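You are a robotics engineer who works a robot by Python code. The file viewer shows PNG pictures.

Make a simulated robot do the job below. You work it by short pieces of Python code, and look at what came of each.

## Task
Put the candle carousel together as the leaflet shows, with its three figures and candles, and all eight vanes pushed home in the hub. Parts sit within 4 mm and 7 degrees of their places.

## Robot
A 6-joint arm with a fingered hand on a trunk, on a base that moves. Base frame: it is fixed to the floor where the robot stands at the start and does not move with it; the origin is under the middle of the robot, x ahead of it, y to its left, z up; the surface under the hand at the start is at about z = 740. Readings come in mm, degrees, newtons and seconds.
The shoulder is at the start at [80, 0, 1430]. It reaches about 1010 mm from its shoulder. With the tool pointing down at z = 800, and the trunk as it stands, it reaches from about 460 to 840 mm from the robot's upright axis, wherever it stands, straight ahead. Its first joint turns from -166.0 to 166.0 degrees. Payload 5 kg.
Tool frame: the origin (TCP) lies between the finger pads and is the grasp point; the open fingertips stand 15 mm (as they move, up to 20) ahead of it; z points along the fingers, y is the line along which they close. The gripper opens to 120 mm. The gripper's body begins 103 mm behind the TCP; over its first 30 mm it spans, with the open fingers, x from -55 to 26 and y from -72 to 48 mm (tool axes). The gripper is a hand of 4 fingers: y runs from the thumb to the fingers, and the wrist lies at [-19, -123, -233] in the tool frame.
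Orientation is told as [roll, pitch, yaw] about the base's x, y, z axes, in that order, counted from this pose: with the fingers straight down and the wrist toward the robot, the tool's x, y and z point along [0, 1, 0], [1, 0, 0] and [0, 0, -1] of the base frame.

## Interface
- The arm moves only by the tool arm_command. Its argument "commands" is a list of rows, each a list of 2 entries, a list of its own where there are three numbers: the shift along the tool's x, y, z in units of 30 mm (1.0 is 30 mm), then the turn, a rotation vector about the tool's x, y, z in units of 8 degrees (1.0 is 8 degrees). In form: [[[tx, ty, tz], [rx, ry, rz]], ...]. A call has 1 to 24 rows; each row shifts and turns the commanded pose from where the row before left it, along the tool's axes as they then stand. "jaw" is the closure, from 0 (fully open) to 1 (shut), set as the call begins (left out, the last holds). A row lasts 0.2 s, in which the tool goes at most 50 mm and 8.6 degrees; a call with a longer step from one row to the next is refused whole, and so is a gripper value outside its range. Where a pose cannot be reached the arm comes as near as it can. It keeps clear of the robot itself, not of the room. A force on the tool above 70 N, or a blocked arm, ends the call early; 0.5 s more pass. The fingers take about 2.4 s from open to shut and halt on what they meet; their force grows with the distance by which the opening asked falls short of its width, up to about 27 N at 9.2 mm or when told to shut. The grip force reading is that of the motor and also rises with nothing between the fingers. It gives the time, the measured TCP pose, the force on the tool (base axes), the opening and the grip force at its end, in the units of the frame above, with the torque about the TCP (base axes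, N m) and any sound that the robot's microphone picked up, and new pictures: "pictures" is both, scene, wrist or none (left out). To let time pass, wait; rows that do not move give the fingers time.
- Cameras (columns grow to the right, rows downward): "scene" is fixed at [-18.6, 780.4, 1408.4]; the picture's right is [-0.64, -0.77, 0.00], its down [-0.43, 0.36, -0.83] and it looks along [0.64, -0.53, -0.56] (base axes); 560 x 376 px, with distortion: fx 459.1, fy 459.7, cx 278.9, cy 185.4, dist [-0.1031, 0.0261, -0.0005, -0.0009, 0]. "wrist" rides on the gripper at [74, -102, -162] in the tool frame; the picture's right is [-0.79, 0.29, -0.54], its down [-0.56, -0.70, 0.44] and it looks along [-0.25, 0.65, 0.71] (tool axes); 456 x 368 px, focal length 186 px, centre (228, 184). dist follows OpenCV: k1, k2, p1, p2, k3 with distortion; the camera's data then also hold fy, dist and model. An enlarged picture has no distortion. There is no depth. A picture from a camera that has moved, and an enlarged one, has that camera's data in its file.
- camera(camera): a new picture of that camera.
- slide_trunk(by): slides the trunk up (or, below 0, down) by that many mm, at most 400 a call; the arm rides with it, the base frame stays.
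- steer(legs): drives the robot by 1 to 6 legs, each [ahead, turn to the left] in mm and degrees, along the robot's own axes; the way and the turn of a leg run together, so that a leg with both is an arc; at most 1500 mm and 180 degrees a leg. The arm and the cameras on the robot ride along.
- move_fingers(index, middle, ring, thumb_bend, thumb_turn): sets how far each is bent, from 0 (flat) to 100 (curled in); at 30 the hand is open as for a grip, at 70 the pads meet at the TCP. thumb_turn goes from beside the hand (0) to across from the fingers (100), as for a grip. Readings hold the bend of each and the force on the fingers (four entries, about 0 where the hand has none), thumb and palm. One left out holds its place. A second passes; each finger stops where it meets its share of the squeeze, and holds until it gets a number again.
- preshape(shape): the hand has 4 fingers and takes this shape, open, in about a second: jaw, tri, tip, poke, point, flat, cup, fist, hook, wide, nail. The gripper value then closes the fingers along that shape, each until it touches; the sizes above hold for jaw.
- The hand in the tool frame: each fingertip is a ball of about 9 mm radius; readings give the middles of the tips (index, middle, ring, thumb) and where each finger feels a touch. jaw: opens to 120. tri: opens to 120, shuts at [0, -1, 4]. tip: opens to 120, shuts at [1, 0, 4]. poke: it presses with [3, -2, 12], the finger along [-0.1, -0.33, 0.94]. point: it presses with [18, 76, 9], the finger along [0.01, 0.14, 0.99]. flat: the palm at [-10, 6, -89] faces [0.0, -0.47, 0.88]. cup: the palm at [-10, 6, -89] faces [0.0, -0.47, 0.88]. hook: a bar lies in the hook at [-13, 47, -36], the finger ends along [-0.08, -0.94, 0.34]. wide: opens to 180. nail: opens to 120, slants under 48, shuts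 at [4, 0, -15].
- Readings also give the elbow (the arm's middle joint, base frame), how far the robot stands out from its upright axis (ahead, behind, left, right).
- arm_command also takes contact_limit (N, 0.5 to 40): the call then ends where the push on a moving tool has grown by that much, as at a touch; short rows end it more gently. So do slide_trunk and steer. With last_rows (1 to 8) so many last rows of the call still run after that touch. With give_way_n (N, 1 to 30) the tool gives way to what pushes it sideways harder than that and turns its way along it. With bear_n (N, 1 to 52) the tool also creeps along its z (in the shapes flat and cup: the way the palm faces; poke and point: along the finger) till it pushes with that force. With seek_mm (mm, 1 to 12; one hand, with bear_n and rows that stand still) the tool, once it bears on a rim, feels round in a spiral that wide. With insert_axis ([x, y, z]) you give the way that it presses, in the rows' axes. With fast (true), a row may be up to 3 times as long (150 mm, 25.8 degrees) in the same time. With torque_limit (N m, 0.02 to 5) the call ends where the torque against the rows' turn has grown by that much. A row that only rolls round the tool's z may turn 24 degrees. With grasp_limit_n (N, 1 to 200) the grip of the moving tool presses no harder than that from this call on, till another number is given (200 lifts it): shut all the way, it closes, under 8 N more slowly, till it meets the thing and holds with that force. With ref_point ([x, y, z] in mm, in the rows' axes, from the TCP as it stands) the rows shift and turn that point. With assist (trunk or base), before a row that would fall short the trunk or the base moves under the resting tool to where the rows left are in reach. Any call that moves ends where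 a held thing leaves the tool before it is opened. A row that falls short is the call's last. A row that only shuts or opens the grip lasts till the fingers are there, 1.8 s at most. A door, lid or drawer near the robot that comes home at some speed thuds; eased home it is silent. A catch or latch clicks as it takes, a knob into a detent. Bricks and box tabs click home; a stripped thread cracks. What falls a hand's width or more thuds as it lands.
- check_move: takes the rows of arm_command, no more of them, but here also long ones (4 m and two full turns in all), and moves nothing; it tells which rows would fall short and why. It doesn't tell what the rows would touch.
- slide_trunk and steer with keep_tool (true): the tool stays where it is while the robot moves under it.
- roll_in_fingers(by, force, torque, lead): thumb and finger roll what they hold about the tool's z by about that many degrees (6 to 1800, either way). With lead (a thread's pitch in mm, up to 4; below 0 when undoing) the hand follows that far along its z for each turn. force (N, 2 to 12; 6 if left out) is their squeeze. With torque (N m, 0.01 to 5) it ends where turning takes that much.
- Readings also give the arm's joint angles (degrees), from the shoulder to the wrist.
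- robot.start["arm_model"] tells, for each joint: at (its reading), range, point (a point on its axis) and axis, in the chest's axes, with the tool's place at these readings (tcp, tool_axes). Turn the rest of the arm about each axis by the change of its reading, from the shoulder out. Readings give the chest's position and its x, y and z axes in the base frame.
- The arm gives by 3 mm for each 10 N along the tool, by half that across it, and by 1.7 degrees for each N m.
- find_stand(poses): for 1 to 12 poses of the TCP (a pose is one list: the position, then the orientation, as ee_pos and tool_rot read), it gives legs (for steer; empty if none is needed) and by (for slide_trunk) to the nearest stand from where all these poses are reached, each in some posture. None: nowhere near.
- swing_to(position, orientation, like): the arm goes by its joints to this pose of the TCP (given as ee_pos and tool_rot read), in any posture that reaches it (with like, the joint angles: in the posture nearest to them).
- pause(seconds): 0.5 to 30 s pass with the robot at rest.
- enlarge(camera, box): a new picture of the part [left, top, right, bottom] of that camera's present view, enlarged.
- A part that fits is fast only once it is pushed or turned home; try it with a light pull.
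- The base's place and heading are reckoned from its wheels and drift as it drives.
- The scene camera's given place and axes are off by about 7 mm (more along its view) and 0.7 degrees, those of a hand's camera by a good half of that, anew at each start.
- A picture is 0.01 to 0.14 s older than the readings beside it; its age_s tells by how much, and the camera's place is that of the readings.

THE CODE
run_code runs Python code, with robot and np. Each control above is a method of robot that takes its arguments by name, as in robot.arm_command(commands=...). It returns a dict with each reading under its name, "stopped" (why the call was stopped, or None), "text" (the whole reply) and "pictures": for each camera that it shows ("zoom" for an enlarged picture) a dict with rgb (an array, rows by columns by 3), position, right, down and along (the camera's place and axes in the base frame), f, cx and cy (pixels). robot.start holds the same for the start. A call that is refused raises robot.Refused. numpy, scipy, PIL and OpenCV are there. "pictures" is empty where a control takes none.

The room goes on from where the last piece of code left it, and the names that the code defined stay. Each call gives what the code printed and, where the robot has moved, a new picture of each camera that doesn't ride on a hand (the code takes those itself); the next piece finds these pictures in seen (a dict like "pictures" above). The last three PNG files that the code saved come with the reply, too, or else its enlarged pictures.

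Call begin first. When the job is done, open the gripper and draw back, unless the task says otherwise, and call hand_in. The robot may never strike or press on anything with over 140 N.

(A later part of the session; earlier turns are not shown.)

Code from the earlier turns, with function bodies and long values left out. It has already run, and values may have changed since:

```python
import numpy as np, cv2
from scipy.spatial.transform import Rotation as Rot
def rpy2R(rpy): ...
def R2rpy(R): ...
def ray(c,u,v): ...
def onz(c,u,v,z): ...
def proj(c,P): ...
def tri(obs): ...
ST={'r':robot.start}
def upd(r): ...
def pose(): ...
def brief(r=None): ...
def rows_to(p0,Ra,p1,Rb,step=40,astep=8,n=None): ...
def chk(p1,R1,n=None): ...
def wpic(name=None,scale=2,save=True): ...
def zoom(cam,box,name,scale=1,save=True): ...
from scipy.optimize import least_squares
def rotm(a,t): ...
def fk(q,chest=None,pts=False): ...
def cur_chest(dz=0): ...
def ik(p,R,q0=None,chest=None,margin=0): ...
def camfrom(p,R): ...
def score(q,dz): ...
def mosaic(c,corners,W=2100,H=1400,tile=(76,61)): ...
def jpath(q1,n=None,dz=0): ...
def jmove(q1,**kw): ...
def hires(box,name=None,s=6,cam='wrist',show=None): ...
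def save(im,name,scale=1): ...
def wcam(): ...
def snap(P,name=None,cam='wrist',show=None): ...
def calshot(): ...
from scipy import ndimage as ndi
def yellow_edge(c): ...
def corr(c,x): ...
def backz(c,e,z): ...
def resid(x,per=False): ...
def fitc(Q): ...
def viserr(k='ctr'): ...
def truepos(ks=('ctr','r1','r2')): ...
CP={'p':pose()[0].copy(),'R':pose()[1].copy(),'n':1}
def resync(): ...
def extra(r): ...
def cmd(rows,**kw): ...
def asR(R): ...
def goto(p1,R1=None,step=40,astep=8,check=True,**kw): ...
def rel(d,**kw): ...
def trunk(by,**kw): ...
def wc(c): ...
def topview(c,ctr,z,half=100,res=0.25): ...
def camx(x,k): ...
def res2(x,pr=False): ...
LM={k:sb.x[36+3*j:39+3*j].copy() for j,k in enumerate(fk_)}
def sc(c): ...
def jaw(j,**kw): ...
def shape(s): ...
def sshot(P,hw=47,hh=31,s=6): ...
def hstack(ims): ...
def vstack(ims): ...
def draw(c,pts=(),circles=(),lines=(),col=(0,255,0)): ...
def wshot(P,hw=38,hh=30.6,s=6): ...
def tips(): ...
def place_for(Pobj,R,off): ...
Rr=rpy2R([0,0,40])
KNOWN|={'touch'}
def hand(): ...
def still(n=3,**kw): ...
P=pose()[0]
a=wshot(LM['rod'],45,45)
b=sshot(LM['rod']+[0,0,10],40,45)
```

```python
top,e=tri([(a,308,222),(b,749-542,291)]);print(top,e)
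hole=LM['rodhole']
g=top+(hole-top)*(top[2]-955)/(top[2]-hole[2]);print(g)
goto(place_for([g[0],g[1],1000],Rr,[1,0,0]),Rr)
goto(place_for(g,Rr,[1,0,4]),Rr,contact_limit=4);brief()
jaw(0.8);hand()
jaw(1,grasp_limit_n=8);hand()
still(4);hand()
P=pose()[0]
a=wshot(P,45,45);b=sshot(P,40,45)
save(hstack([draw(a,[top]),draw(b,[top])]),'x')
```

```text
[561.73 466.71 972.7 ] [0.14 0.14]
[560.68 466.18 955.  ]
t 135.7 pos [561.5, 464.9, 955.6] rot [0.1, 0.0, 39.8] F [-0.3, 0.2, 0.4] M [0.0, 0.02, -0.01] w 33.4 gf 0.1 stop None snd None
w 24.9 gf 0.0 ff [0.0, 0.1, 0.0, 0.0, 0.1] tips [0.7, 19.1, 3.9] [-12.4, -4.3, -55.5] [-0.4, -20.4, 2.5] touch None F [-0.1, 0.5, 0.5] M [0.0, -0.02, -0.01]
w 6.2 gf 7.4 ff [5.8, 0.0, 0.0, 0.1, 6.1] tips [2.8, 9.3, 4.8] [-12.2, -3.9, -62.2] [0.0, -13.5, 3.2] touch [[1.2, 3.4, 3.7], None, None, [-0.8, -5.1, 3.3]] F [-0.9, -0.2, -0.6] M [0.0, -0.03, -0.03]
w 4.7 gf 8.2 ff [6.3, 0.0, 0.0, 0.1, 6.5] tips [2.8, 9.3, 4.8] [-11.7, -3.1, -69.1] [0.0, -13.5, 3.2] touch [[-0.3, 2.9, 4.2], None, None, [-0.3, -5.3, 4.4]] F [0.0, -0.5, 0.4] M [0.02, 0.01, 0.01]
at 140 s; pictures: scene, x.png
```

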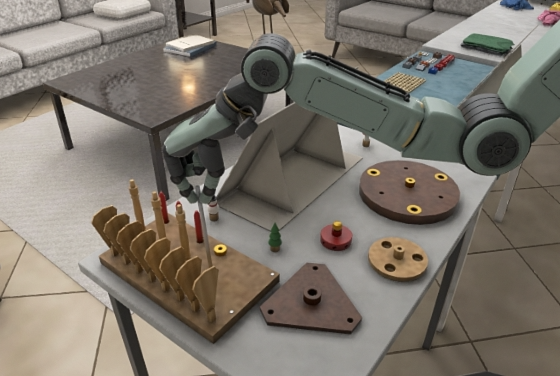

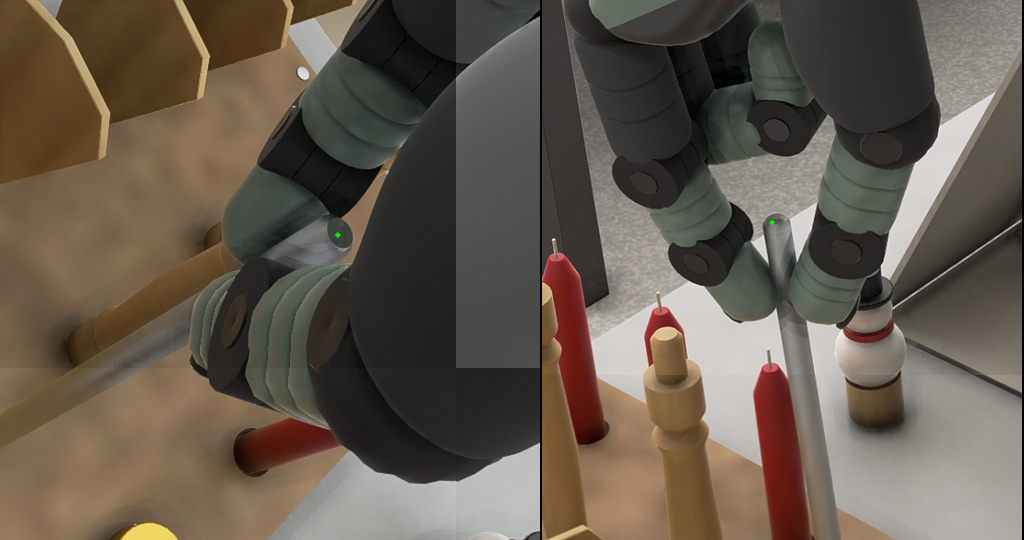

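```python
def meanF(t=1.0):
    r=upd(robot.pause(seconds=t));return np.array(r.get('mean force',r['force']))
goto(place_for([hole[0],hole[1],957],Rr,[0,-1.2,4]),Rr,step=4);hand()
rel([0,0,50],step=8);hand();print(meanF(2))
P=pose()[0];bot=P+[0,0,-215]
a=wshot(bot,38,30);b=sshot(bot+[0,0,30],40,45)
save(hstack([draw(a,[bot]),draw(b,[bot])]),'x');brief()
```

```text
w 4.6 gf 8.3 ff [6.2, 0.0, 0.0, 0.0, 6.4] tips [2.8, 9.3, 4.8] [-11.7, -3.1, -69.1] [0.0, -13.5, 3.2] touch [[0.3, 3.1, 4.6], None, None, [-0.4, -5.0, 3.2]] F [-0.1, -0.1, -0.5] M [0.01, -0.03, -0.02]
w 4.6 gf 8.2 ff [6.5, 0.0, 0.1, 0.1, 6.6] tips [2.8, 9.3, 4.8] [-11.7, -3.1, -69.1] [0.8, -13.0, 2.9] touch [[1.1, 3.4, 4.8], None, None, [-0.1, -4.6, 2.6]] F [0.1, -0.5, 0.1] M [0.02, -0.04, 0.01]
[ 0.04  0.03 -0.99]
t 144.7 pos [549.5, 464.5, 1010.8] rot [0.1, 0.0, 39.8] F [-1.1, 0.1, -1.2] M [-0.03, -0.01, -0.05] w 4.6 gf 8.4 stop None snd None
at 145 s; pictures: scene, x.png
```

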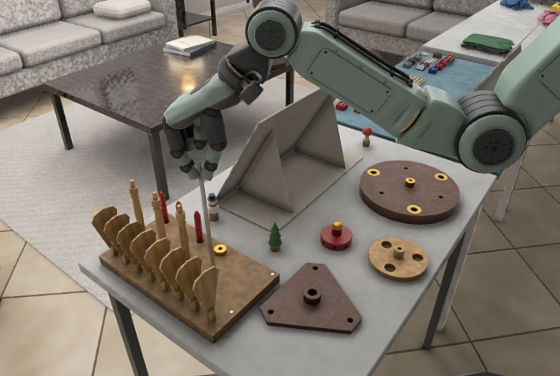

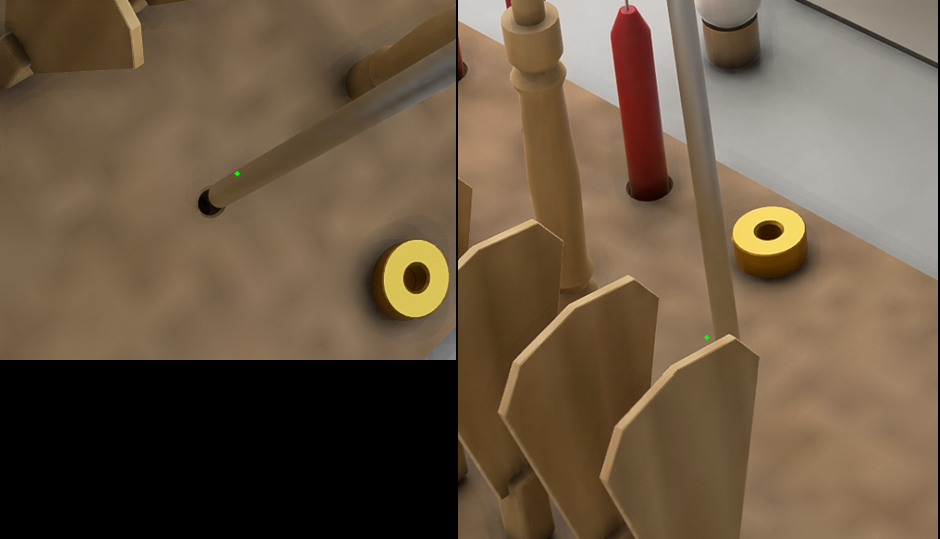

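```python
rel([0,0,45],step=15)
goto([490,270,1060],[0,0,25],step=25,astep=4)
goto([505,-97,1030],[0,0,0],step=25,astep=4);still(3);brief();hand();print(ST['r']['joint angles'])
ctr=LM['ctr']
a=wshot(ctr+[0,0,40],50,40);b=sshot(ctr+[0,0,40],30,40)
save(hstack([draw(a,[ctr]),draw(b,[ctr])]),'x')
```

```text
t 152.3 pos [507.4, -97.3, 1031.4] rot [-0.1, -0.2, 0.1] F [0.2, 0.5, -0.6] M [0.03, 0.0, 0.01] w 2.8 gf 8.3 stop None snd None
w 2.8 gf 8.3 ff [6.3, 0.1, 0.1, 0.0, 6.4] tips [2.8, 9.3, 4.8] [-11.7, -3.1, -69.1] [0.8, -11.8, 2.7] touch [[1.6, 2.9, 4.3], None, None, [0.0, -4.4, 3.8]] F [0.2, 0.5, -0.6] M [0.03, 0.0, 0.01]
[21.1, 3.4, 0.0, 133.1, 12.8, -100.9, -14.7]
at 152 s; pictures: scene, x.png
```

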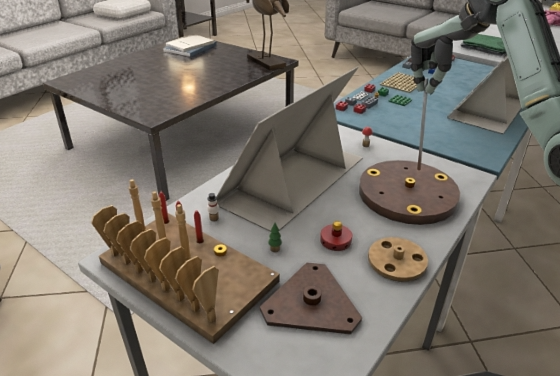

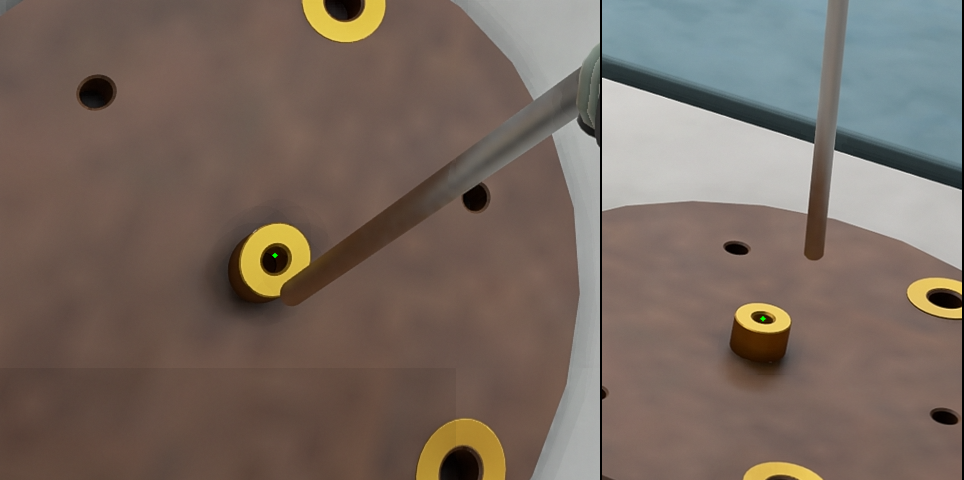

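```python
tip,e=tri([(a,291,295),(b,814-602,254)]);p,R=pose();print(tip,e,R.T@(tip-p))
def bil(im,uv):
    uv=np.asarray(uv,np.float32);sh=uv.shape[:-1]
    o=np.stack([ndi.map_coordinates(im[...,k].astype(np.float32),[uv[...,1].ravel(),uv[...,0].ravel()],order=1,mode='nearest') for k in range(3)],-1)
    return o.reshape(sh+(3,))
still(5);p,R=pose()
a=wshot(tip,38,30);b=sshot(p+[0,0,-100],30,60)
save(hstack([draw(a,[tip]),draw(b,[tip,p,p+[0,0,-100],p+[0,0,-200]])]),'x');hand()
```

```text
[ 486.56 -100.24  821.03] [0.66 0.66] [ -2.54 -21.58 210.3 ]
w 2.8 gf 7.8 ff [6.4, 0.0, 0.0, 0.1, 6.4] tips [2.8, 9.3, 4.8] [-11.7, -3.1, -69.1] [0.8, -11.8, 2.7] touch [[0.9, 2.6, 5.3], None, None, [-0.1, -4.6, 3.6]] F [1.0, 0.2, -1.5] M [0.01, 0.0, 0.02]
at 153 s; pictures: scene, x.png
```

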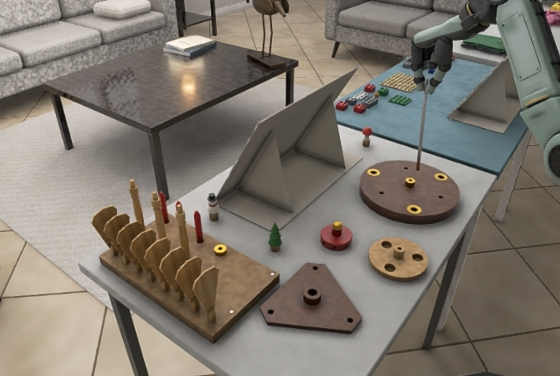

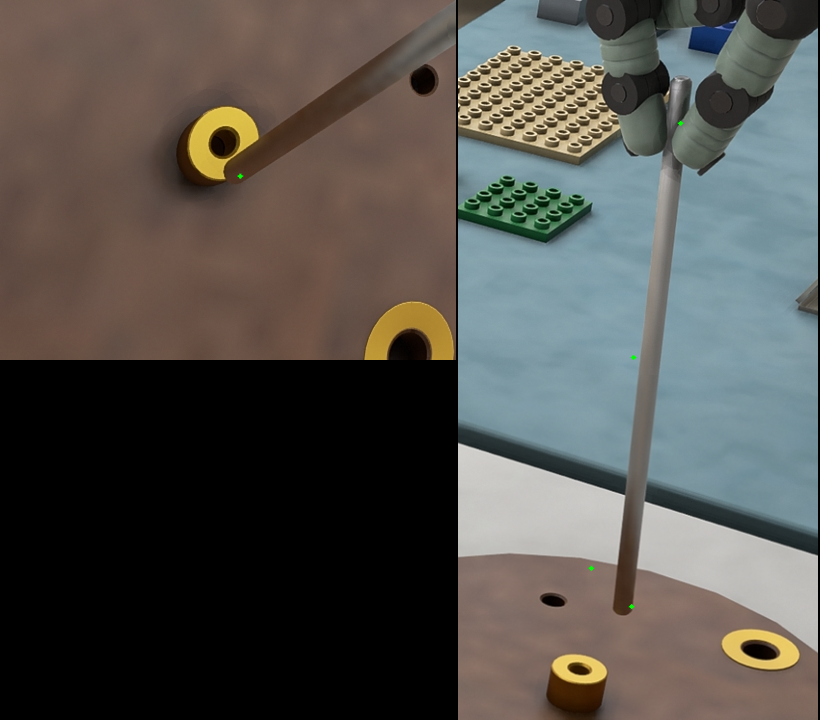

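```python
def frame(ax,x=(1,0,0)):
    z=np.array(ax,float);z/=np.linalg.norm(z);x=np.array(x,float);x=x-z*(x@z);x/=np.linalg.norm(x);return np.array([x,np.cross(z,x),z]).T
def m_rev(segs,cap=None,circles=()):
    """outline of a turned part about local z. segs: (s0,r0,s1,r1); cap: rings (s,r), the last only closes the hull; circles: (x,y,s,r)"""
    def f(c,R,t):
        o=R.T@(c['position']-t);ph=np.arctan2(o[1],o[0]);rho=np.hypot(o[0],o[1]);P=[];T=[]
        for s0,r0,s1,r1 in segs:
            k=(r1-r0)/(s1-s0);rr=r0+k*(o[2]-s0)
            if abs(rr)>=rho: continue
            da=np.arccos(rr/rho)
            for sg in(1,-1):
                e=np.array([np.cos(ph+sg*da),np.sin(ph+sg*da),0])
                for s in np.linspace(s0,s1,max(3,min(25,int(abs(s1-s0)/1.5))+2))[1:-1]:
                    P.append(e*(r0+k*(s-s0))+[0,0,s]);T.append(e*k+[0,0,1])
        a=np.linspace(0,2*np.pi,36,endpoint=False)
        for cp in ([] if cap is None else [cap] if np.ndim(cap[0])==1 else cap):
            Q=np.concatenate([np.c_[r*np.cos(a),r*np.sin(a),np.full(36,s)] for s,r in cp])
            h=cv2.convexHull(proj(c,Q@R.T+t).astype(np.float32),returnPoints=False).ravel()
            for i in h:
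                if i<36*(len(cp)-1): P.append(Q[i]);T.append([-np.sin(a[i%36]),np.cos(a[i%36]),0])
        for x,y,s,r in circles:
            for b in a: P.append([x+r*np.cos(b),y+r*np.sin(b),s]);T.append([-np.sin(b),np.cos(b),0])
        return np.array(P,float).reshape(-1,3),np.array(T,float).reshape(-1,3)
    return f
def edges(c,P,T,rng):
    uv=proj(c,P).reshape(-1,2);tv=proj(c,P+T*0.2).reshape(-1,2)-uv;tv/=np.linalg.norm(tv,axis=1)[:,None]+1e-9;n=np.c_[-tv[:,1],tv[:,0]]
    H,W=c['rgb'].shape[:2];ok=(uv[:,0]>3)&(uv[:,0]<W-4)&(uv[:,1]>3)&(uv[:,1]<H-4)
    if 'sm' not in c: c['sm']=cv2.GaussianBlur(np.sqrt(c['rgb'].astype(np.float32)+8)*22,(0,0),0.8)
    d=np.arange(-rng-1,rng+1.01,0.5)
    prof=sum(bil(c['sm'],uv[:,None,:]+d[None,:,None]*n[:,None,:]+k*tv[:,None,:]) for k in(-1.5,0,1.5))/3
    g=np.linalg.norm(prof[:,2:]-prof[:,:-2],axis=2);d=d[1:-1]
    pk=np.zeros_like(g);pk[:,1:-1]=g[:,1:-1]*((g[:,1:-1]>=g[:,2:])&(g[:,1:-1]>=g[:,:-2]))
    sc_=np.minimum(pk,25+0.15*pk)*np.exp(-(d/(rng*1.0))**2/2);i=np.clip(sc_.argmax(1),1,len(d)-2);k=np.arange(len(i))
    den=g[k,i-1]-2*g[k,i]+g[k,i+1];off=d[i]+0.5*np.clip(0.5*(g[k,i-1]-g[k,i+1])/np.where(abs(den)<1e-6,-1,den),-1,1)
    ok&=pk[k,i]>2.5
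    return uv+off[:,None]*n,n,ok,np.clip(pk[k,i]/10,0.3,1)
def fit(model,cams,R,t,sig=(5,5,5,3,3,0.001),rngs=(12,8,5,3,2),verbose=True,Rp=None,tp=None):
    "sig: prior in the part's own axes (mm, deg)"
    R0_,t0_=(R if Rp is None else Rp).copy(),np.array(t if tp is None else tp,float);sig=np.array(sig,float)
    x=np.r_[R0_.T@(np.array(t)-t0_),np.degrees(Rot.from_matrix(R0_.T@R).as_rotvec())]/sig
    def ps(x): y=x*sig;return R0_@Rot.from_rotvec(np.radians(y[3:])).as_matrix(),t0_+R0_@y[:3]
    for rng in rngs:
        R,t=ps(x);D=[]
        for c in cams:
            P,T=(model[id(c)] if isinstance(model,dict) else model)(c,R,t)
            if len(P)<2: continue
            e,n,ok,w_=edges(c,P@R.T+t,T@R.T,rng)
            if ok.sum()>1: D.append((c,P[ok],e[ok],n[ok],w_[ok]))
        def f(x):
            R,t=ps(x);return np.concatenate([((proj(c,P@R.T+t)-e)*n).sum(1)*w_ for c,P,e,n,w_ in D]+[x*0.7])
        s=least_squares(f,x,loss='cauchy',f_scale=max(0.7,rng/4));x=s.x
    r=s.fun[:-6];R,t=ps(x)
    INFO['inl']=float((abs(r)<0.8).mean());INFO['n']=len(r)
    if verbose: print('fit n',len(r),'inl %.2f'%INFO['inl'],'moved',x*sig)
    return R,t
INFO={}
def over(model,c,R,t,col=(0,255,0),im=None):
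    P,T=(model[id(c)] if isinstance(model,dict) else model)(c,R,t);im=np.ascontiguousarray(c['rgb'].copy()) if im is None else im
    if len(P):
        for uv in proj(c,P@R.T+t).reshape(-1,2): cv2.circle(im,tuple(int(round(a*8)) for a in uv),6,col,-1,cv2.LINE_AA,3)
    return im
def intool(R,t):
    p,Rt=pose();return Rt.T@R,Rt.T@(t-p)
def inworld(Ro,to,p=None,Rt=None):
    if p is None:p,Rt=pose()
    return Rt@Ro,p+Rt@to
goto([500,-95,1015],[0,-5,0],step=5,astep=1);meanF(3)
p,R=pose();t=p+R@[-2.5,-19,211];Rrod=frame(p+R@[1,-1,4]-t)
mrod=m_rev([(1,4,150,4)],cap=[(0,3),(1,4),(20,4)])
a=wshot(t+[0,0,30],50,40);b=sshot(t+[0,0,70],25,40)
Rrod,t=fit(mrod,[a,b],Rrod,t,rngs=(20,12,8,5,3,2));print(t,Rrod[:,2]*57.3,intool(Rrod,t)[1])
save(hstack([over(mrod,a,Rrod,t),over(mrod,b,Rrod,t)]),'x')
```

```text
fit n 130 inl 0.96 moved [ 5.4   3.11 -3.31  1.52 -0.48 -0.  ]
[505.67 -94.68 798.99] [-0.51 -0.66 57.29] [  0.54 -13.91 214.82]
at 158 s; pictures: scene, x.png
```

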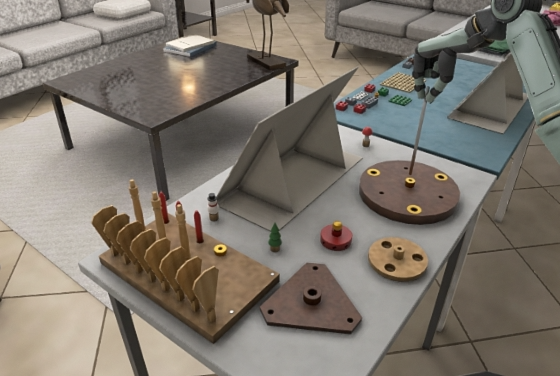

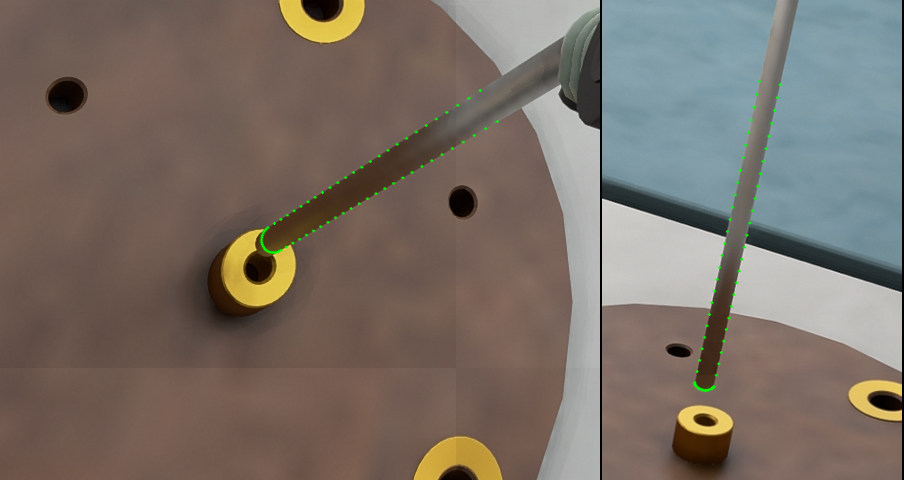

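```python
def anchor(c,circles,sig=(1,1,0.3),verbose=False):
    "shift camera c so that known level circles (x,y,z,r) match the picture"
    m=m_rev([],circles=circles);R,t=fit(m,[c],np.eye(3),np.zeros(3),sig=tuple(sig)+(1e-5,)*3,rngs=(8,5,3,2),verbose=verbose)
    d=dict(c);d['position']=c['position']-t;d['shift']=-t;return d
CTR=[(ctr[0],ctr[1],ctr[2],11.6)]
Ro,to=intool(Rrod,t)
def meas_rod():
    global Ro,to,a,b,Rrod,t
    Rrod,t=inworld(Ro,to)
    a=anchor(wshot(t+[0,0,25],38,30),CTR);b=anchor(sshot(t+[0,0,45],25,31),CTR)
    Rrod,t=fit(mrod,[a,b],Rrod,t,sig=(3,3,2,1,1,1e-3),rngs=(12,8,5,3,2),verbose=False);Ro,to=intool(Rrod,t)
    print('tip-target',t-ctr,'lean',Rrod[:2,2]*57.3,'inl %.2f'%INFO['inl'],'off',t-CP['p'],a['shift'],b['shift'])
    return t
offs=[]
for i in range(4):
    off=np.mean(offs,0) if offs else t-CP['p']
    goto(ctr+[0,0,5+(i%2)*1.5]-off,step=3);meanF(1)
    offs.append(meas_rod()-CP['p'])
save(hstack([over(mrod,a,Rrod,t),over(mrod,b,Rrod,t)]),'x')
```

```text
tip-target [-0.28  3.85  8.28] lean [-1.   -0.66] inl 0.98 off [   5.14    4.14 -212.65] [1.24 1.49 0.04] [-0.06  0.1  -0.02]
tip-target [-0.61 -1.13  6.48] lean [-1.13 -0.2 ] inl 0.94 off [   4.5     2.96 -212.77] [0.69 1.19 0.06] [-0.03 -0.06  0.  ]
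tip-target [-2.01 -1.67  4.79] lean [-0.46 -0.09] inl 0.96 off [   2.65    1.88 -212.88] [0.86 0.88 0.12] [-0.1   0.06 -0.02]
tip-target [-2.57  0.44  5.95] lean [ 0.01 -0.64] inl 0.93 off [   1.43    3.5  -213.31] [0.54 0.65 0.08] [-0.21  0.24 -0.05]
at 165 s; pictures: scene, x.png
```

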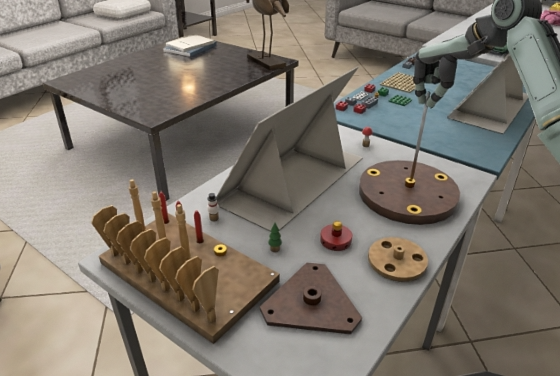

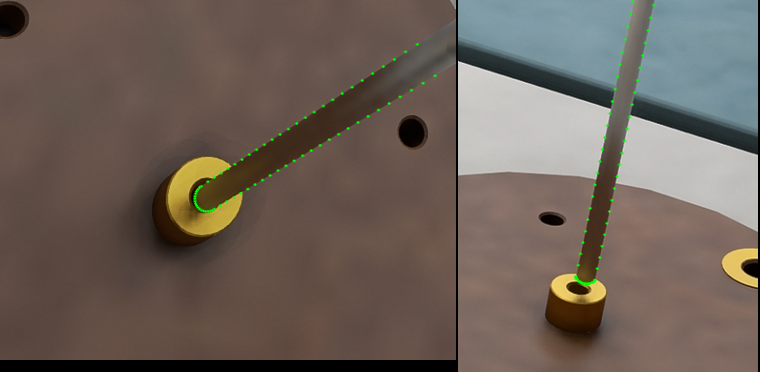

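```python
off=np.mean(offs[-2:],0)
goto(ctr+[0,0,3]-off,step=3);meanF(1);meas_rod()
off=0.5*off+0.5*(t-CP['p'])
r=goto(ctr+[0,0,-4]-off,step=1.5,contact_limit=2.5);print(meanF(1));brief();hand();meas_rod()
save(hstack([over(mrod,a,Rrod,t),over(mrod,b,Rrod,t)]),'x')
```

```text
tip-target [-1.24  0.52 -0.63] lean [ 0.35 -0.79] inl 0.83 off [   0.92    3.31 -216.67] [0.35 2.14 0.09] [-0.    0.04 -0.01]
[-0.21 -0.08 -0.93]
t 168.7 pos [502.4, -99.4, 991.4] rot [0.1, -5.0, 0.1] F [0.1, -0.1, -1.5] M [-0.02, 0.01, -0.01] w 4.9 gf 8.2 stop None snd None
w 4.9 gf 8.2 ff [6.7, 0.0, 0.0, 0.1, 6.8] tips [2.8, 9.3, 4.8] [-11.7, -3.1, -69.1] [-0.1, -12.3, 2.7] touch [[0.9, 2.5, 4.1], None, None, [0.8, -4.3, 2.5]] F [0.1, -0.1, -1.5] M [-0.02, 0.01, -0.01]
tip-target [ 0.38 -0.68 -6.59] lean [-0.21 -0.45] inl 0.91 off [   1.8     2.24 -217.36] [-0.    0.    0.12] [-0.2   0.18 -0.04]
at 169 s; pictures: scene, x.png
```

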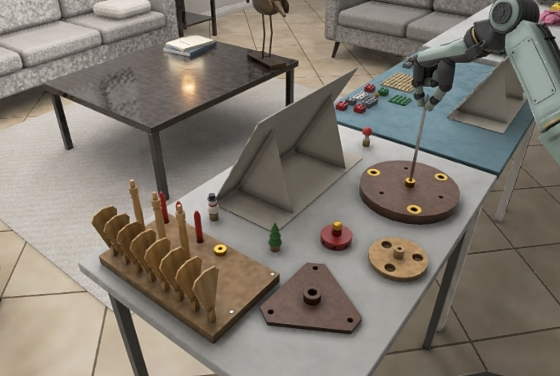

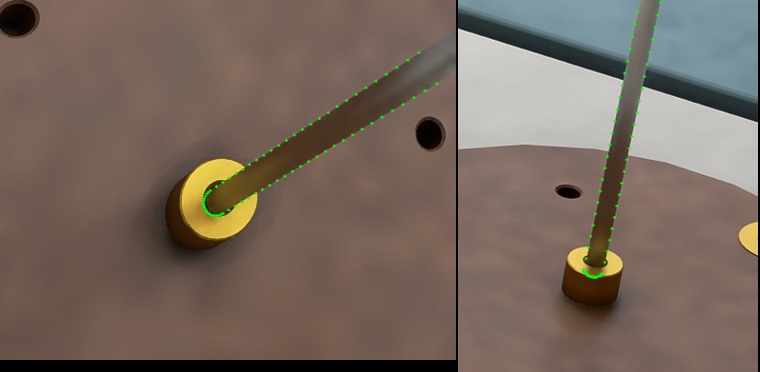

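```python
rel([0.5,2,-2],step=1.5,contact_limit=3)
z0=CP['p'][2]
r=rel([0,0,-36],step=2,contact_limit=3);print(r['text'][:300]);print(meanF(1));brief();hand()
p,R=pose();print('tip z ~',(p+R@[0,-14,214.8])[2])
a=wshot(ctr+[0,0,20]);b=sshot(p+[0,0,-90],25,55)
save(hstack([a['rgb'],b['rgb']]),'x',0.8)
```

```text
STOPPED: stopped in row 17: the force on the tool changed by as much as was asked; the commanded pose now lies on the row's line, as far along as the tool got
  >> stopped in row 17 : the force on the tool changed by as much as was asked; the commanded pose now lies on the row's line, as far along as the tool got
clock: 173.2
ee_pos: [503.4, -98.7, 960.2]
tool_rot: [0.1, -5.0, 0.1]
force: [0.2, -0.7, -0.5]
moment: [-0.05, -0.03, 0.0]
gripper_width: 5.3
finger_force: 8.0
shape: tip
bend: [69.0, 100.0, 100.0, 68.0, 100.0]
finger forces: [7.0, 0.0, 0.1, 0.0, 7.1, 0.0]
fingertips: [[2.8, 9.3, 4.8], [-11.7, -3.1,
[ 0.23  0.12 -0.39]
t 174.2 pos [503.2, -98.7, 960.2] rot [0.1, -5.0, 0.1] F [0.0, -0.2, -0.4] M [0.02, 0.01, 0.03] w 5.3 gf 8.1 stop None snd None
w 5.3 gf 8.1 ff [7.1, 0.0, 0.0, 0.0, 7.1] tips [2.8, 9.3, 4.8] [-11.7, -3.1, -69.1] [0.9, -12.4, 2.9] touch [[1.7, 2.6, 4.2], None, None, [0.4, -3.7, 3.3]] F [0.0, -0.2, -0.4] M [0.02, 0.01, 0.03]
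tip z ~ 744.9975243655128
at 174 s; pictures: scene, x.png
```

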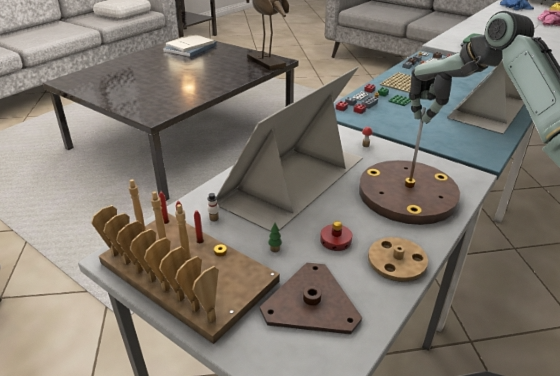

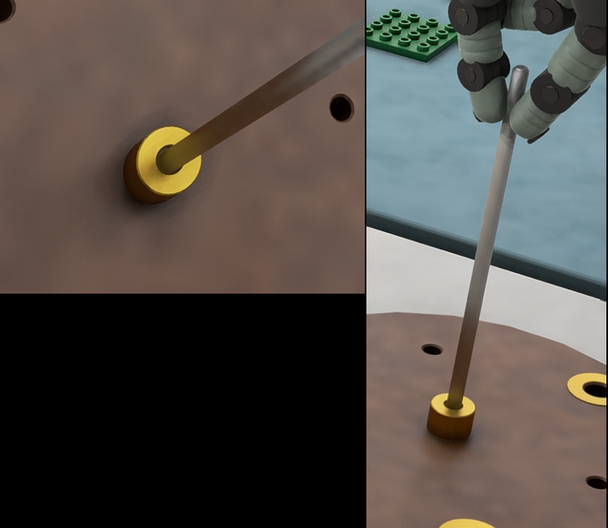

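```python
def extra(r):
    for k in r:
        if k not in KNOWN and not k.startswith('stopped'): print('  >>',k,':',r[k])
r=still(5,bear_n=4);brief();hand()
jaw(0.78);hand()
rel([0,0,50],step=10)
t=np.array([ctr[0],ctr[1],976.]);Rrod=frame([0,0,-1])
mrodtop=m_rev([(1,4,185,4)],cap=[(0,3),(1,4),(20,4)])
a=wshot(t+[0,0,-60],50,40);b=sshot(t+[0,0,-100],25,55)
Rrod,t=fit(mrodtop,[a,b],Rrod,t,sig=(4,4,4,2,2,1e-3),rngs=(20,12,8,5,3,2));print(t,Rrod[:,2]*57.3,t+Rrod[:,2]*(t[2]-781.5))
save(hstack([over(mrodtop,a,Rrod,t),over(mrodtop,b,Rrod,t)]),'x',0.8)
```

```text
t 175.4 pos [504.2, -99.3, 960.4] rot [0.1, -5.0, 0.1] F [-0.1, 0.5, 2.7] M [-0.02, 0.01, 0.01] w 5.3 gf 8.2 stop None snd None
w 5.3 gf 8.2 ff [7.4, 0.0, 0.0, 0.0, 7.5] tips [2.8, 9.3, 4.8] [-11.7, -3.1, -69.1] [0.9, -12.4, 2.9] touch [[1.0, 3.4, 3.8], None, None, [0.4, -4.1, 3.6]] F [-0.1, 0.5, 2.7] M [-0.02, 0.01, 0.01]
w 26.8 gf 0.0 ff [0.0, 0.1, 0.0, 0.0, 0.0] tips [1.0, 21.9, 4.9] [-11.0, -4.7, -57.2] [-0.2, -23.1, 3.5] touch None F [0.6, 0.2, 0.1] M [0.04, 0.01, 0.01]
fit n 135 inl 0.87 moved [ 1.82  1.04 -0.23 -0.45 -0.15  0.  ]
[505.09 -98.24 976.23] [ -0.15  -0.45 -57.3 ] [504.57 -99.77 781.51]
at 179 s; pictures: scene, x.png
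```

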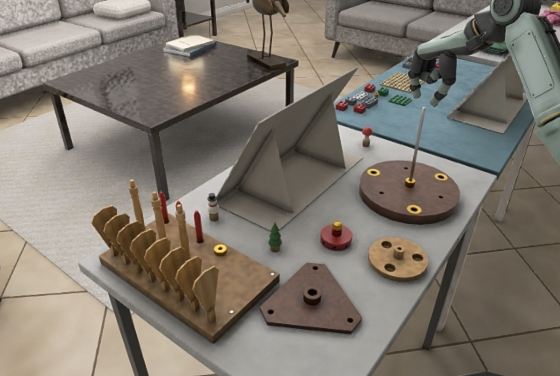

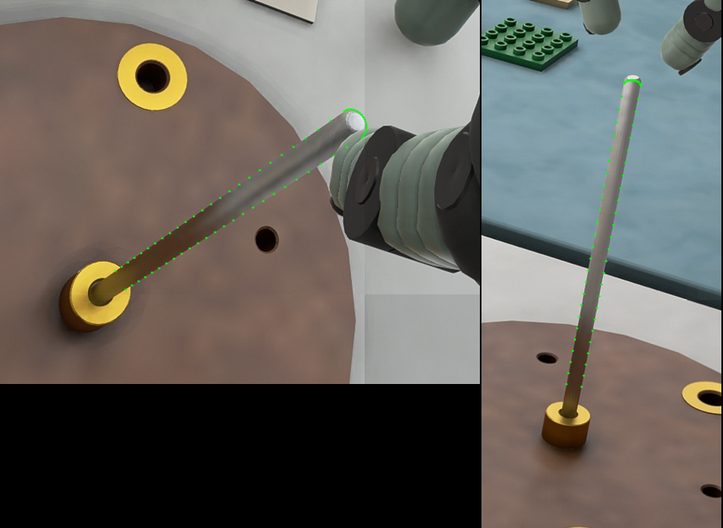

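```python
def seg(a,b,r,n=None):
    a=np.array(a,float);b=np.array(b,float);n=n or max(2,int(np.linalg.norm(b-a)/(np.min(r)*0.6))+1)
    return np.c_[np.linspace(a,b,n),np.linspace(*(r if np.ndim(r) else (r,r)),n)]
def handmodel(sh='tip',wd=10):
    h=wd/2+9;S=[]
    def fing(x0,x1,z=4): return [seg([x0,40,-92],[(2*x0+x1)/3,30+.62*h,-45],11.5),seg([(2*x0+x1)/3,30+.62*h,-45],[x1,13+.9*h,-18],10.5),seg([x1,13+.9*h,-18],[x1,h,z+1],9.5)]
    def curl(x0,x1): return [seg([x0,40,-92],[x1,35,-42],11.5),seg([x1,35,-42],[x1,3,-38],11),seg([x1,3,-38],[x1,-4,-60],10)]
    if sh=='tip': S+=fing(14,2)+curl(-10,-11)+curl(-36,-33)
    elif sh=='tri': S+=fing(14,11)+fing(-10,-11)+curl(-36,-33)
    else: S+=fing(14,8)+fing(-10,-14)+fing(-36,-36,0)
    S+=[seg([5,-35,-118],[4,-28-.55*h,-62],(18,17)),seg([4,-28-.55*h,-62],[1,-12-.95*h,-20],12),seg([1,-12-.95*h,-20],[0,-h,4],10)]
    for x in(8,-15,-39): S.append(seg([x,32,-100],[x,-45,-150],21))
    S+=[seg([-19,-55,-150],[-19,-123,-233],(42,52)),seg([72,-104,-168],[76,-115,-180],24),seg([20,-85,-175],[72,-104,-170],12)]
    return np.vstack(S)
def boxd(P,c,ax,h):
    d=np.abs((P-c)@ax)-h;return np.linalg.norm(np.maximum(d,0),axis=1)+np.minimum(d.max(1),0)
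def cyld(P,x,y,z0,z1,r):
    d=np.c_[np.hypot(P[:,0]-x,P[:,1]-y)-r,np.abs(P[:,2]-(z0+z1)/2)-(z1-z0)/2];return np.linalg.norm(np.maximum(d,0),axis=1)+np.minimum(d.max(1),0)
TH=np.radians(13.4);UX=np.array([np.cos(TH),np.sin(TH),0]);UY=np.array([-np.sin(TH),np.cos(TH),0]);UZ=np.array([0,0,1.])
AXT=np.array([UX,UY,UZ]).T
ENV={}
def addbox(n,c,ax,h): ENV[n]=lambda P,c=np.array(c,float),ax=np.array(ax,float),h=np.array(h,float):boxd(P,c,ax,h)
def addcyl(n,x,y,z0,z1,r): ENV[n]=lambda P:cyld(P,x,y,z0,z1,r)
tl_=np.array([747,-133,998.]);tr_=np.array([645,277,998.]);bl_=tl_+UX*140-UZ*256
u=(tr_-tl_)/np.linalg.norm(tr_-tl_);v=(bl_-tl_)/np.linalg.norm(bl_-tl_)
addbox('board',(tl_+tr_)/2+(bl_-tl_)/2,np.array([u,v,np.cross(u,v)]).T,[212,147,4])
for i,f_ in enumerate((.15,.85)): addbox('strut%d'%i,tl_+(tr_-tl_)*f_+UX*30-UZ*150,AXT,[70,4,108])
addbox('table',np.array([305,0,720])+UX*305+UY*(-100),AXT,[305,730,20])
addcyl('base',503.3,-97.2,740,766,124);addcyl('rod',503.3,-97.2,766,978,5)
addcyl('hub',493.4,175.7,740,762,35);addcyl('hubk',493.4,175.7,740,793,11)
addcyl('tree',558,297.4,740,813,16);addcyl('snow',732.7,340.6,740,807,14);addcyl('mush',741,-193,740,800,16)
addcyl('top',396.8,339.2,740,749,104);addcyl('topb',396.8,339.2,740,767,18);addcyl('disc',363.7,123.5,740,754,66)
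for k in('P1','P2','P3'): addcyl(k,*LM[k][:2],760,905,10)
for k in('C1','C2','C3'): addcyl(k,*LM[k][:2],760,843,7)
addcyl('bush',*LM['bush'][:2],760,770,13)
addbox('rack',LM['dotNR']*[1,1,0]+UX*146+UY*83+UZ*750,AXT,[156,92,10])
addbox('vanes',LM['dotNR']*[1,1,0]+UX*146+UY*155+UZ*825,AXT,[140,34,62])
def spheres(p,R,q=None,sh='tip',wd=10,dz=0):
    H=handmodel(sh,wd);S=np.c_[H[:,:3]@R.T+p,H[:,3]]
    if q is not None:
        _,_,P=fk(q,cur_chest(dz),True);S=np.vstack([S,seg(P[1],P[2],62),seg(P[2],P[3],62),seg(P[3],P[4],(62,48))])
    return S
def clear(p,R,q=None,sh='tip',wd=10,dz=0,skip=(),n=3):
    S=spheres(np.array(p,float),asR(R),q,sh,wd,dz);o=[]
    for k,f in ENV.items():
        if k in skip: continue
        d=f(S[:,:3])-S[:,3];o.append((round(float(d.min())),k))
    return sorted(o)[:n]
def Rtool(yaw,roll=0,pitch=0):
    "yaw about the vertical; roll lifts the index side; pitch>0 points the fingers outward"
    return Rot.from_euler('z',yaw,degrees=True).as_matrix()@rpy2R([roll,-pitch,0])
def ikd(p,R,dz=0):
    p=np.array(p,float);w_=p+R@[-19,-123,-233];j1=-np.degrees(np.arctan2(w_[1],w_[0]))
    return ik(p,R,q0=[j1,10,0,100,0,-70,0],chest=cur_chest(dz))
print(ST['r']['trunk travel left (down, up)'],ST['r']['chest position'])
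db=LM['dboss']
for yaw in(-40,-20,0,20,40):
    R=Rtool(yaw,28);p=place_for([db[0],db[1],768],R,[1,0,4]);q,e=ikd(p,R)
    print(yaw,q.round(),round(e,1),clear(p,R,q,wd=22),robot.check_move(commands=rows_to(CP['p'],CP['R'],p,R,n=10))['text'].split('\n')[0][:150])
    R=Rtool(yaw+28.6,28)
    for z in(1020,810):
        p=place_for([503,-97,z],R,[1,0,4]);q,e=ikd(p,R);print('   ',z,q.round(),round(e,1),clear(p,R,q,wd=22))
```

```text
[-727.0, 113.0] [0.3, -0.4, 1448.3]
-40 [-44. -31.   0. 108. -43. -55. 112.] 0.0 [(4, 'disc'), (18, 'table'), (84, 'base')] would fall short: row 3, 4, 5, 6, 7, 8, 9, 10 (row 3: the arm would meet the robot's body; short by 15.0 mm and 2.0 degrees; no clear posture reaches 
    1020 [ 36.   1.   0. 126.  36. -97.  -0.] 0.0 [(34, 'rod'), (172, 'strut0'), (193, 'board')]
    810 [ 36.  -5.   0.  97.  40. -68. -22.] 0.0 [(5, 'rod'), (34, 'base'), (60, 'table')]
-20 [-20. -33.   0. 109. -10. -32.  56.] 0.0 [(4, 'disc'), (18, 'table'), (71, 'base')] would fall short: row 4, 5, 6, 7, 8, 9, 10 (row 4: the arm would meet the robot's body; short by 35.0 mm and 3.0 degrees; no clear posture reaches the
    1020 [  37.    9.    0.  116.   46. -107.  -15.] 0.0 [(34, 'rod'), (169, 'strut0'), (184, 'board')]
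    810 [ 37.   3.   0.  87.  44. -82. -39.] 0.0 [(5, 'rod'), (34, 'base'), (60, 'table')]
0 [  2. -29.   0. 108.  35. -44. -10.] 0.0 [(4, 'disc'), (18, 'table'), (67, 'base')] would fall short: row 4, 5, 6, 7, 8, 9, 10 (row 4: the arm would meet the robot's body; short by 16.0 mm and 1.0 degrees; no clear posture reaches the
    1020 [  36.   16.    0.  106.   52. -115.  -28.] 4.8 [(34, 'rod'), (155, 'strut0'), (171, 'board')]
    810 [ 36.  12.   0.  76.  45. -93. -54.] 0.0 [(5, 'rod'), (34, 'base'), (60, 'table')]
20 [ 11. -22.   0. 103.  44. -65. -35.] 0.0 [(4, 'disc'), (18, 'table'), (68, 'base')] would fall short: row 5, 6, 7, 8, 9, 10 (row 5: the arm would meet the robot's body; short by 17.0 mm and 2.0 degrees; the last pose is in reach with 
    1020 [  34.   19.    0.   99.   55. -115.  -42.] 44.6 [(34, 'rod'), (146, 'strut0'), (156, 'board')]
    810 [  32.   21.    0.   63.   42. -101.  -69.] 0.0 [(5, 'rod'), (34, 'base'), (60, 'table')]
40 [ 11. -13.   0.  97.  46. -81. -48.] 0.0 [(4, 'disc'), (18, 'table'), (59, 'hub')] every row is in reach
    1020 [  31.   21.    0.   93.   54. -115.  -56.] 87.4 [(34, 'rod'), (144, 'strut0'), (146, 'board')]
    810 [  27.   30.    0.   49.   36. -107.  -85.] 0.0 [(5, 'rod'), (34, 'base'), (60, 'table')]
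at 179 s; pictures: scene
```

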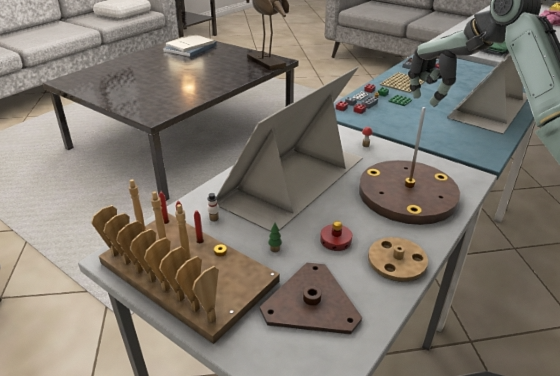

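```python
R=Rtool(-51.4,28)
for z in(1020,810):
    p=place_for([503,-97,z],R,[1,0,4]);q,e=ikd(p,R);print('   ',z,q.round(),round(e,1),clear(p,R,q,wd=22),robot.check_move(commands=rows_to(CP['p'],CP['R'],p,R,n=10))['text'].split('\n')[0][:250])
def pathclear(p1,R1,sh='tip',wd=40,skip=(),n=12,held=None,p0=None,Ra=None):
    if p0 is None:p0,Ra=CP['p'],CP['R']
    R1=asR(R1);p1=np.array(p1,float);q=np.array(ST['r']['joint angles']);rv=Rot.from_matrix(Ra.T@R1).as_rotvec();best={}
    for s in np.linspace(0,1,n+1):
        p=p0+(p1-p0)*s;R=Ra@Rot.from_rotvec(rv*s).as_matrix();q,e=ik(p,R,q)
        S=spheres(p,R,q,sh,wd)
        if held is not None: S=np.vstack([S,np.c_[held[:,:3]@R.T+p,held[:,3]]])
        for k,f in ENV.items():
            if k not in skip: best[k]=min(best.get(k,1e9),float((f(S[:,:3])-S[:,3]).min()))
    return sorted((round(v),k) for k,v in best.items())[:3]
HELD=[None]
def go(p1,R1=None,mind=15,skip=(),**kw):
    c=pathclear(p1,R1,ST['r']['shape'],max(ST['r']['gripper_width'],0),skip,held=HELD[0])
    if c[0][0]<mind: raise RuntimeError('too close %s'%c)
    return goto(p1,R1,**kw)
jaw(0.62)
Rd=Rtool(40,28)
go([470,100,1020],Rtool(20,10));go([420,130,900],Rd)
go(place_for([db[0],db[1],815],Rd,[1,0,4]),Rd);brief();hand()
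mdisc=m_rev([],circles=[(0,0,21.5,11.2)]+[(40.9*np.cos(a_),40.9*np.sin(a_),0,11.9) for a_ in np.radians([0,120,240])])
Rk=Rot.from_euler('z',-15.2,degrees=True).as_matrix();tk=np.array([db[0],db[1],754.])
a=wshot(tk,65,55);b=sshot(tk+[0,0,20],40,35)
Rk,tk=fit(mdisc,[a,b],Rk,tk,sig=(3,3,2,.01,.01,3));print(tk,Rot.from_matrix(Rk).as_euler('xyz',degrees=True))
save(hstack([over(mdisc,a,Rk,tk),over(mdisc,b,Rk,tk)]),'x')
```

```text
1020 [ 18. -10.   0. 138.  -1. -83.  42.] 0.0 [(34, 'rod'), (180, 'strut0'), (206, 'board')] every row is in reach
    810 [ 18. -17.   0. 107.  -1. -45.  43.] 0.0 [(5, 'rod'), (34, 'base'), (60, 'table')] would fall short: row 9, 10 (row 9: the arm would meet the robot's body; short by 16.0 mm and 5.0 degrees; the last pose is in reach with the trunk moved by 50.0 mm; with assist the robot looks for a place from which the rows are in reach)
t 184.2 pos [363.2, 122.3, 816.5] rot [28.2, 0.1, 40.0] F [0.8, 0.1, -1.0] M [0.02, -0.02, 0.02] w 42.0 gf 0.0 stop None snd None
w 42.0 gf 0.0 ff [0.0, 0.0, 0.0, 0.1, 0.0] tips [0.4, 31.6, 5.4] [-11.2, -4.3, -56.2] [0.4, -33.5, 4.5] touch None F [0.8, 0.1, -1.0] M [0.02, -0.02, 0.02]
fit n 208 inl 0.56 moved [ 0.31 -1.05 -0.9   0.   -0.    1.44]
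[363.72 122.4  753.1 ] [  0.    -0.   -13.76]
at 184 s; pictures: scene, x.png
```

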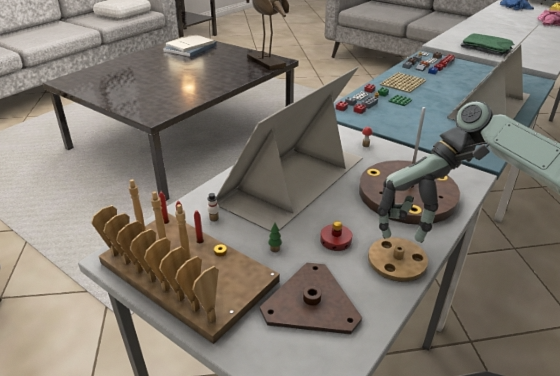

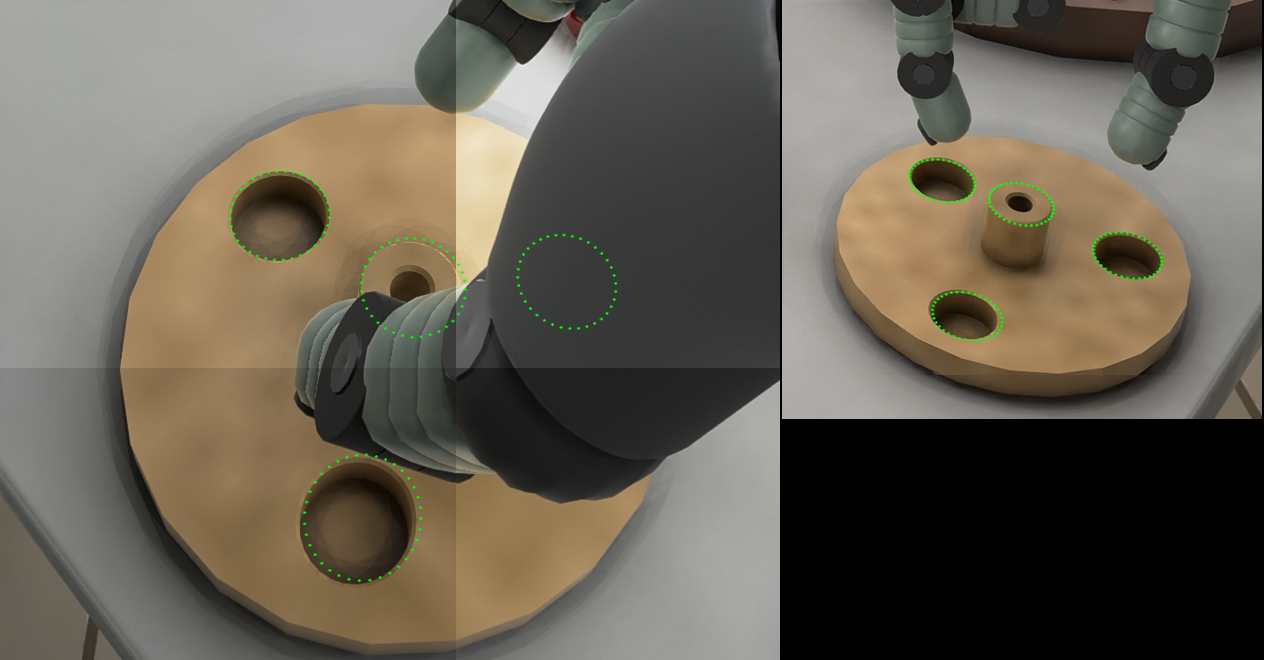

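```python
def visible(c,P,mar=2):
    p,R=c['pose'];S=spheres(p,R,None,ST['r']['shape'],max(0,ST['r']['gripper_width']))
    o=c['position'];S=S[np.linalg.norm(S[:,:3]-o,axis=1)>60]
    D=P-o;L=np.linalg.norm(D,axis=1);D=D/L[:,None];V=S[:,:3]-o;s=D@V.T
    d2=(V**2).sum(1)[None]-s**2
    return ~((d2<(S[:,3]+mar)**2)&(s>0)&(s<L[:,None]+3)).any(1)
_edges=edges
def edges(c,P,T,rng):
    e,n,ok,w_=_edges(c,P,T,rng);return e,n,ok&visible(c,P),w_
goto(place_for([363.7,123.3,769],Rd,[1,0,4]),Rd,step=5,contact_limit=3);brief()
jaw(0.72);hand()
jaw(1,grasp_limit_n=14);still(3);hand()
b0=sshot(tk+[0,0,30],40,40)
rel([0,0,20],step=4);print(meanF(1));hand()
a=wshot(tk+[0,0,20],75,70,s=4);b=sshot(tk+[0,0,50],40,40)
save(hstack([a['rgb'],b0['rgb'],b['rgb']]),'x',0.9)
```

```text
t 187.3 pos [365.0, 122.0, 772.1] rot [28.1, 0.2, 40.0] F [0.3, 0.2, -0.5] M [0.0, 0.0, -0.02] w 42.0 gf 0.1 stop None snd None
w 35.8 gf 0.0 ff [0.1, 0.0, 0.0, 0.0, 0.1] tips [0.5, 26.3, 4.9] [-11.2, -4.3, -56.2] [0.2, -26.1, 3.3] touch None F [0.0, -0.8, 0.1] M [0.02, 0.01, -0.02]
w 16.3 gf 13.5 ff [11.9, 0.0, 0.0, 0.0, 12.0] tips [1.6, 15.2, 4.9] [-11.2, -3.6, -69.5] [0.1, -17.8, 2.8] touch [[2.6, 9.2, 4.7], None, None, [-0.4, -11.1, 3.1]] F [0.1, -0.2, -0.2] M [-0.01, 0.02, 0.0]
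[ 0.1   0.06 -1.17]
w 16.0 gf 13.2 ff [12.0, 0.1, 0.0, 0.0, 12.0] tips [1.6, 15.2, 4.9] [-11.2, -3.6, -69.5] [0.1, -17.8, 2.8] touch [[1.7, 9.5, 5.0], None, None, [-0.3, -10.9, 2.9]] F [0.9, 0.7, -1.4] M [0.02, -0.01, 0.02]
at 193 s; pictures: scene, x.png
```

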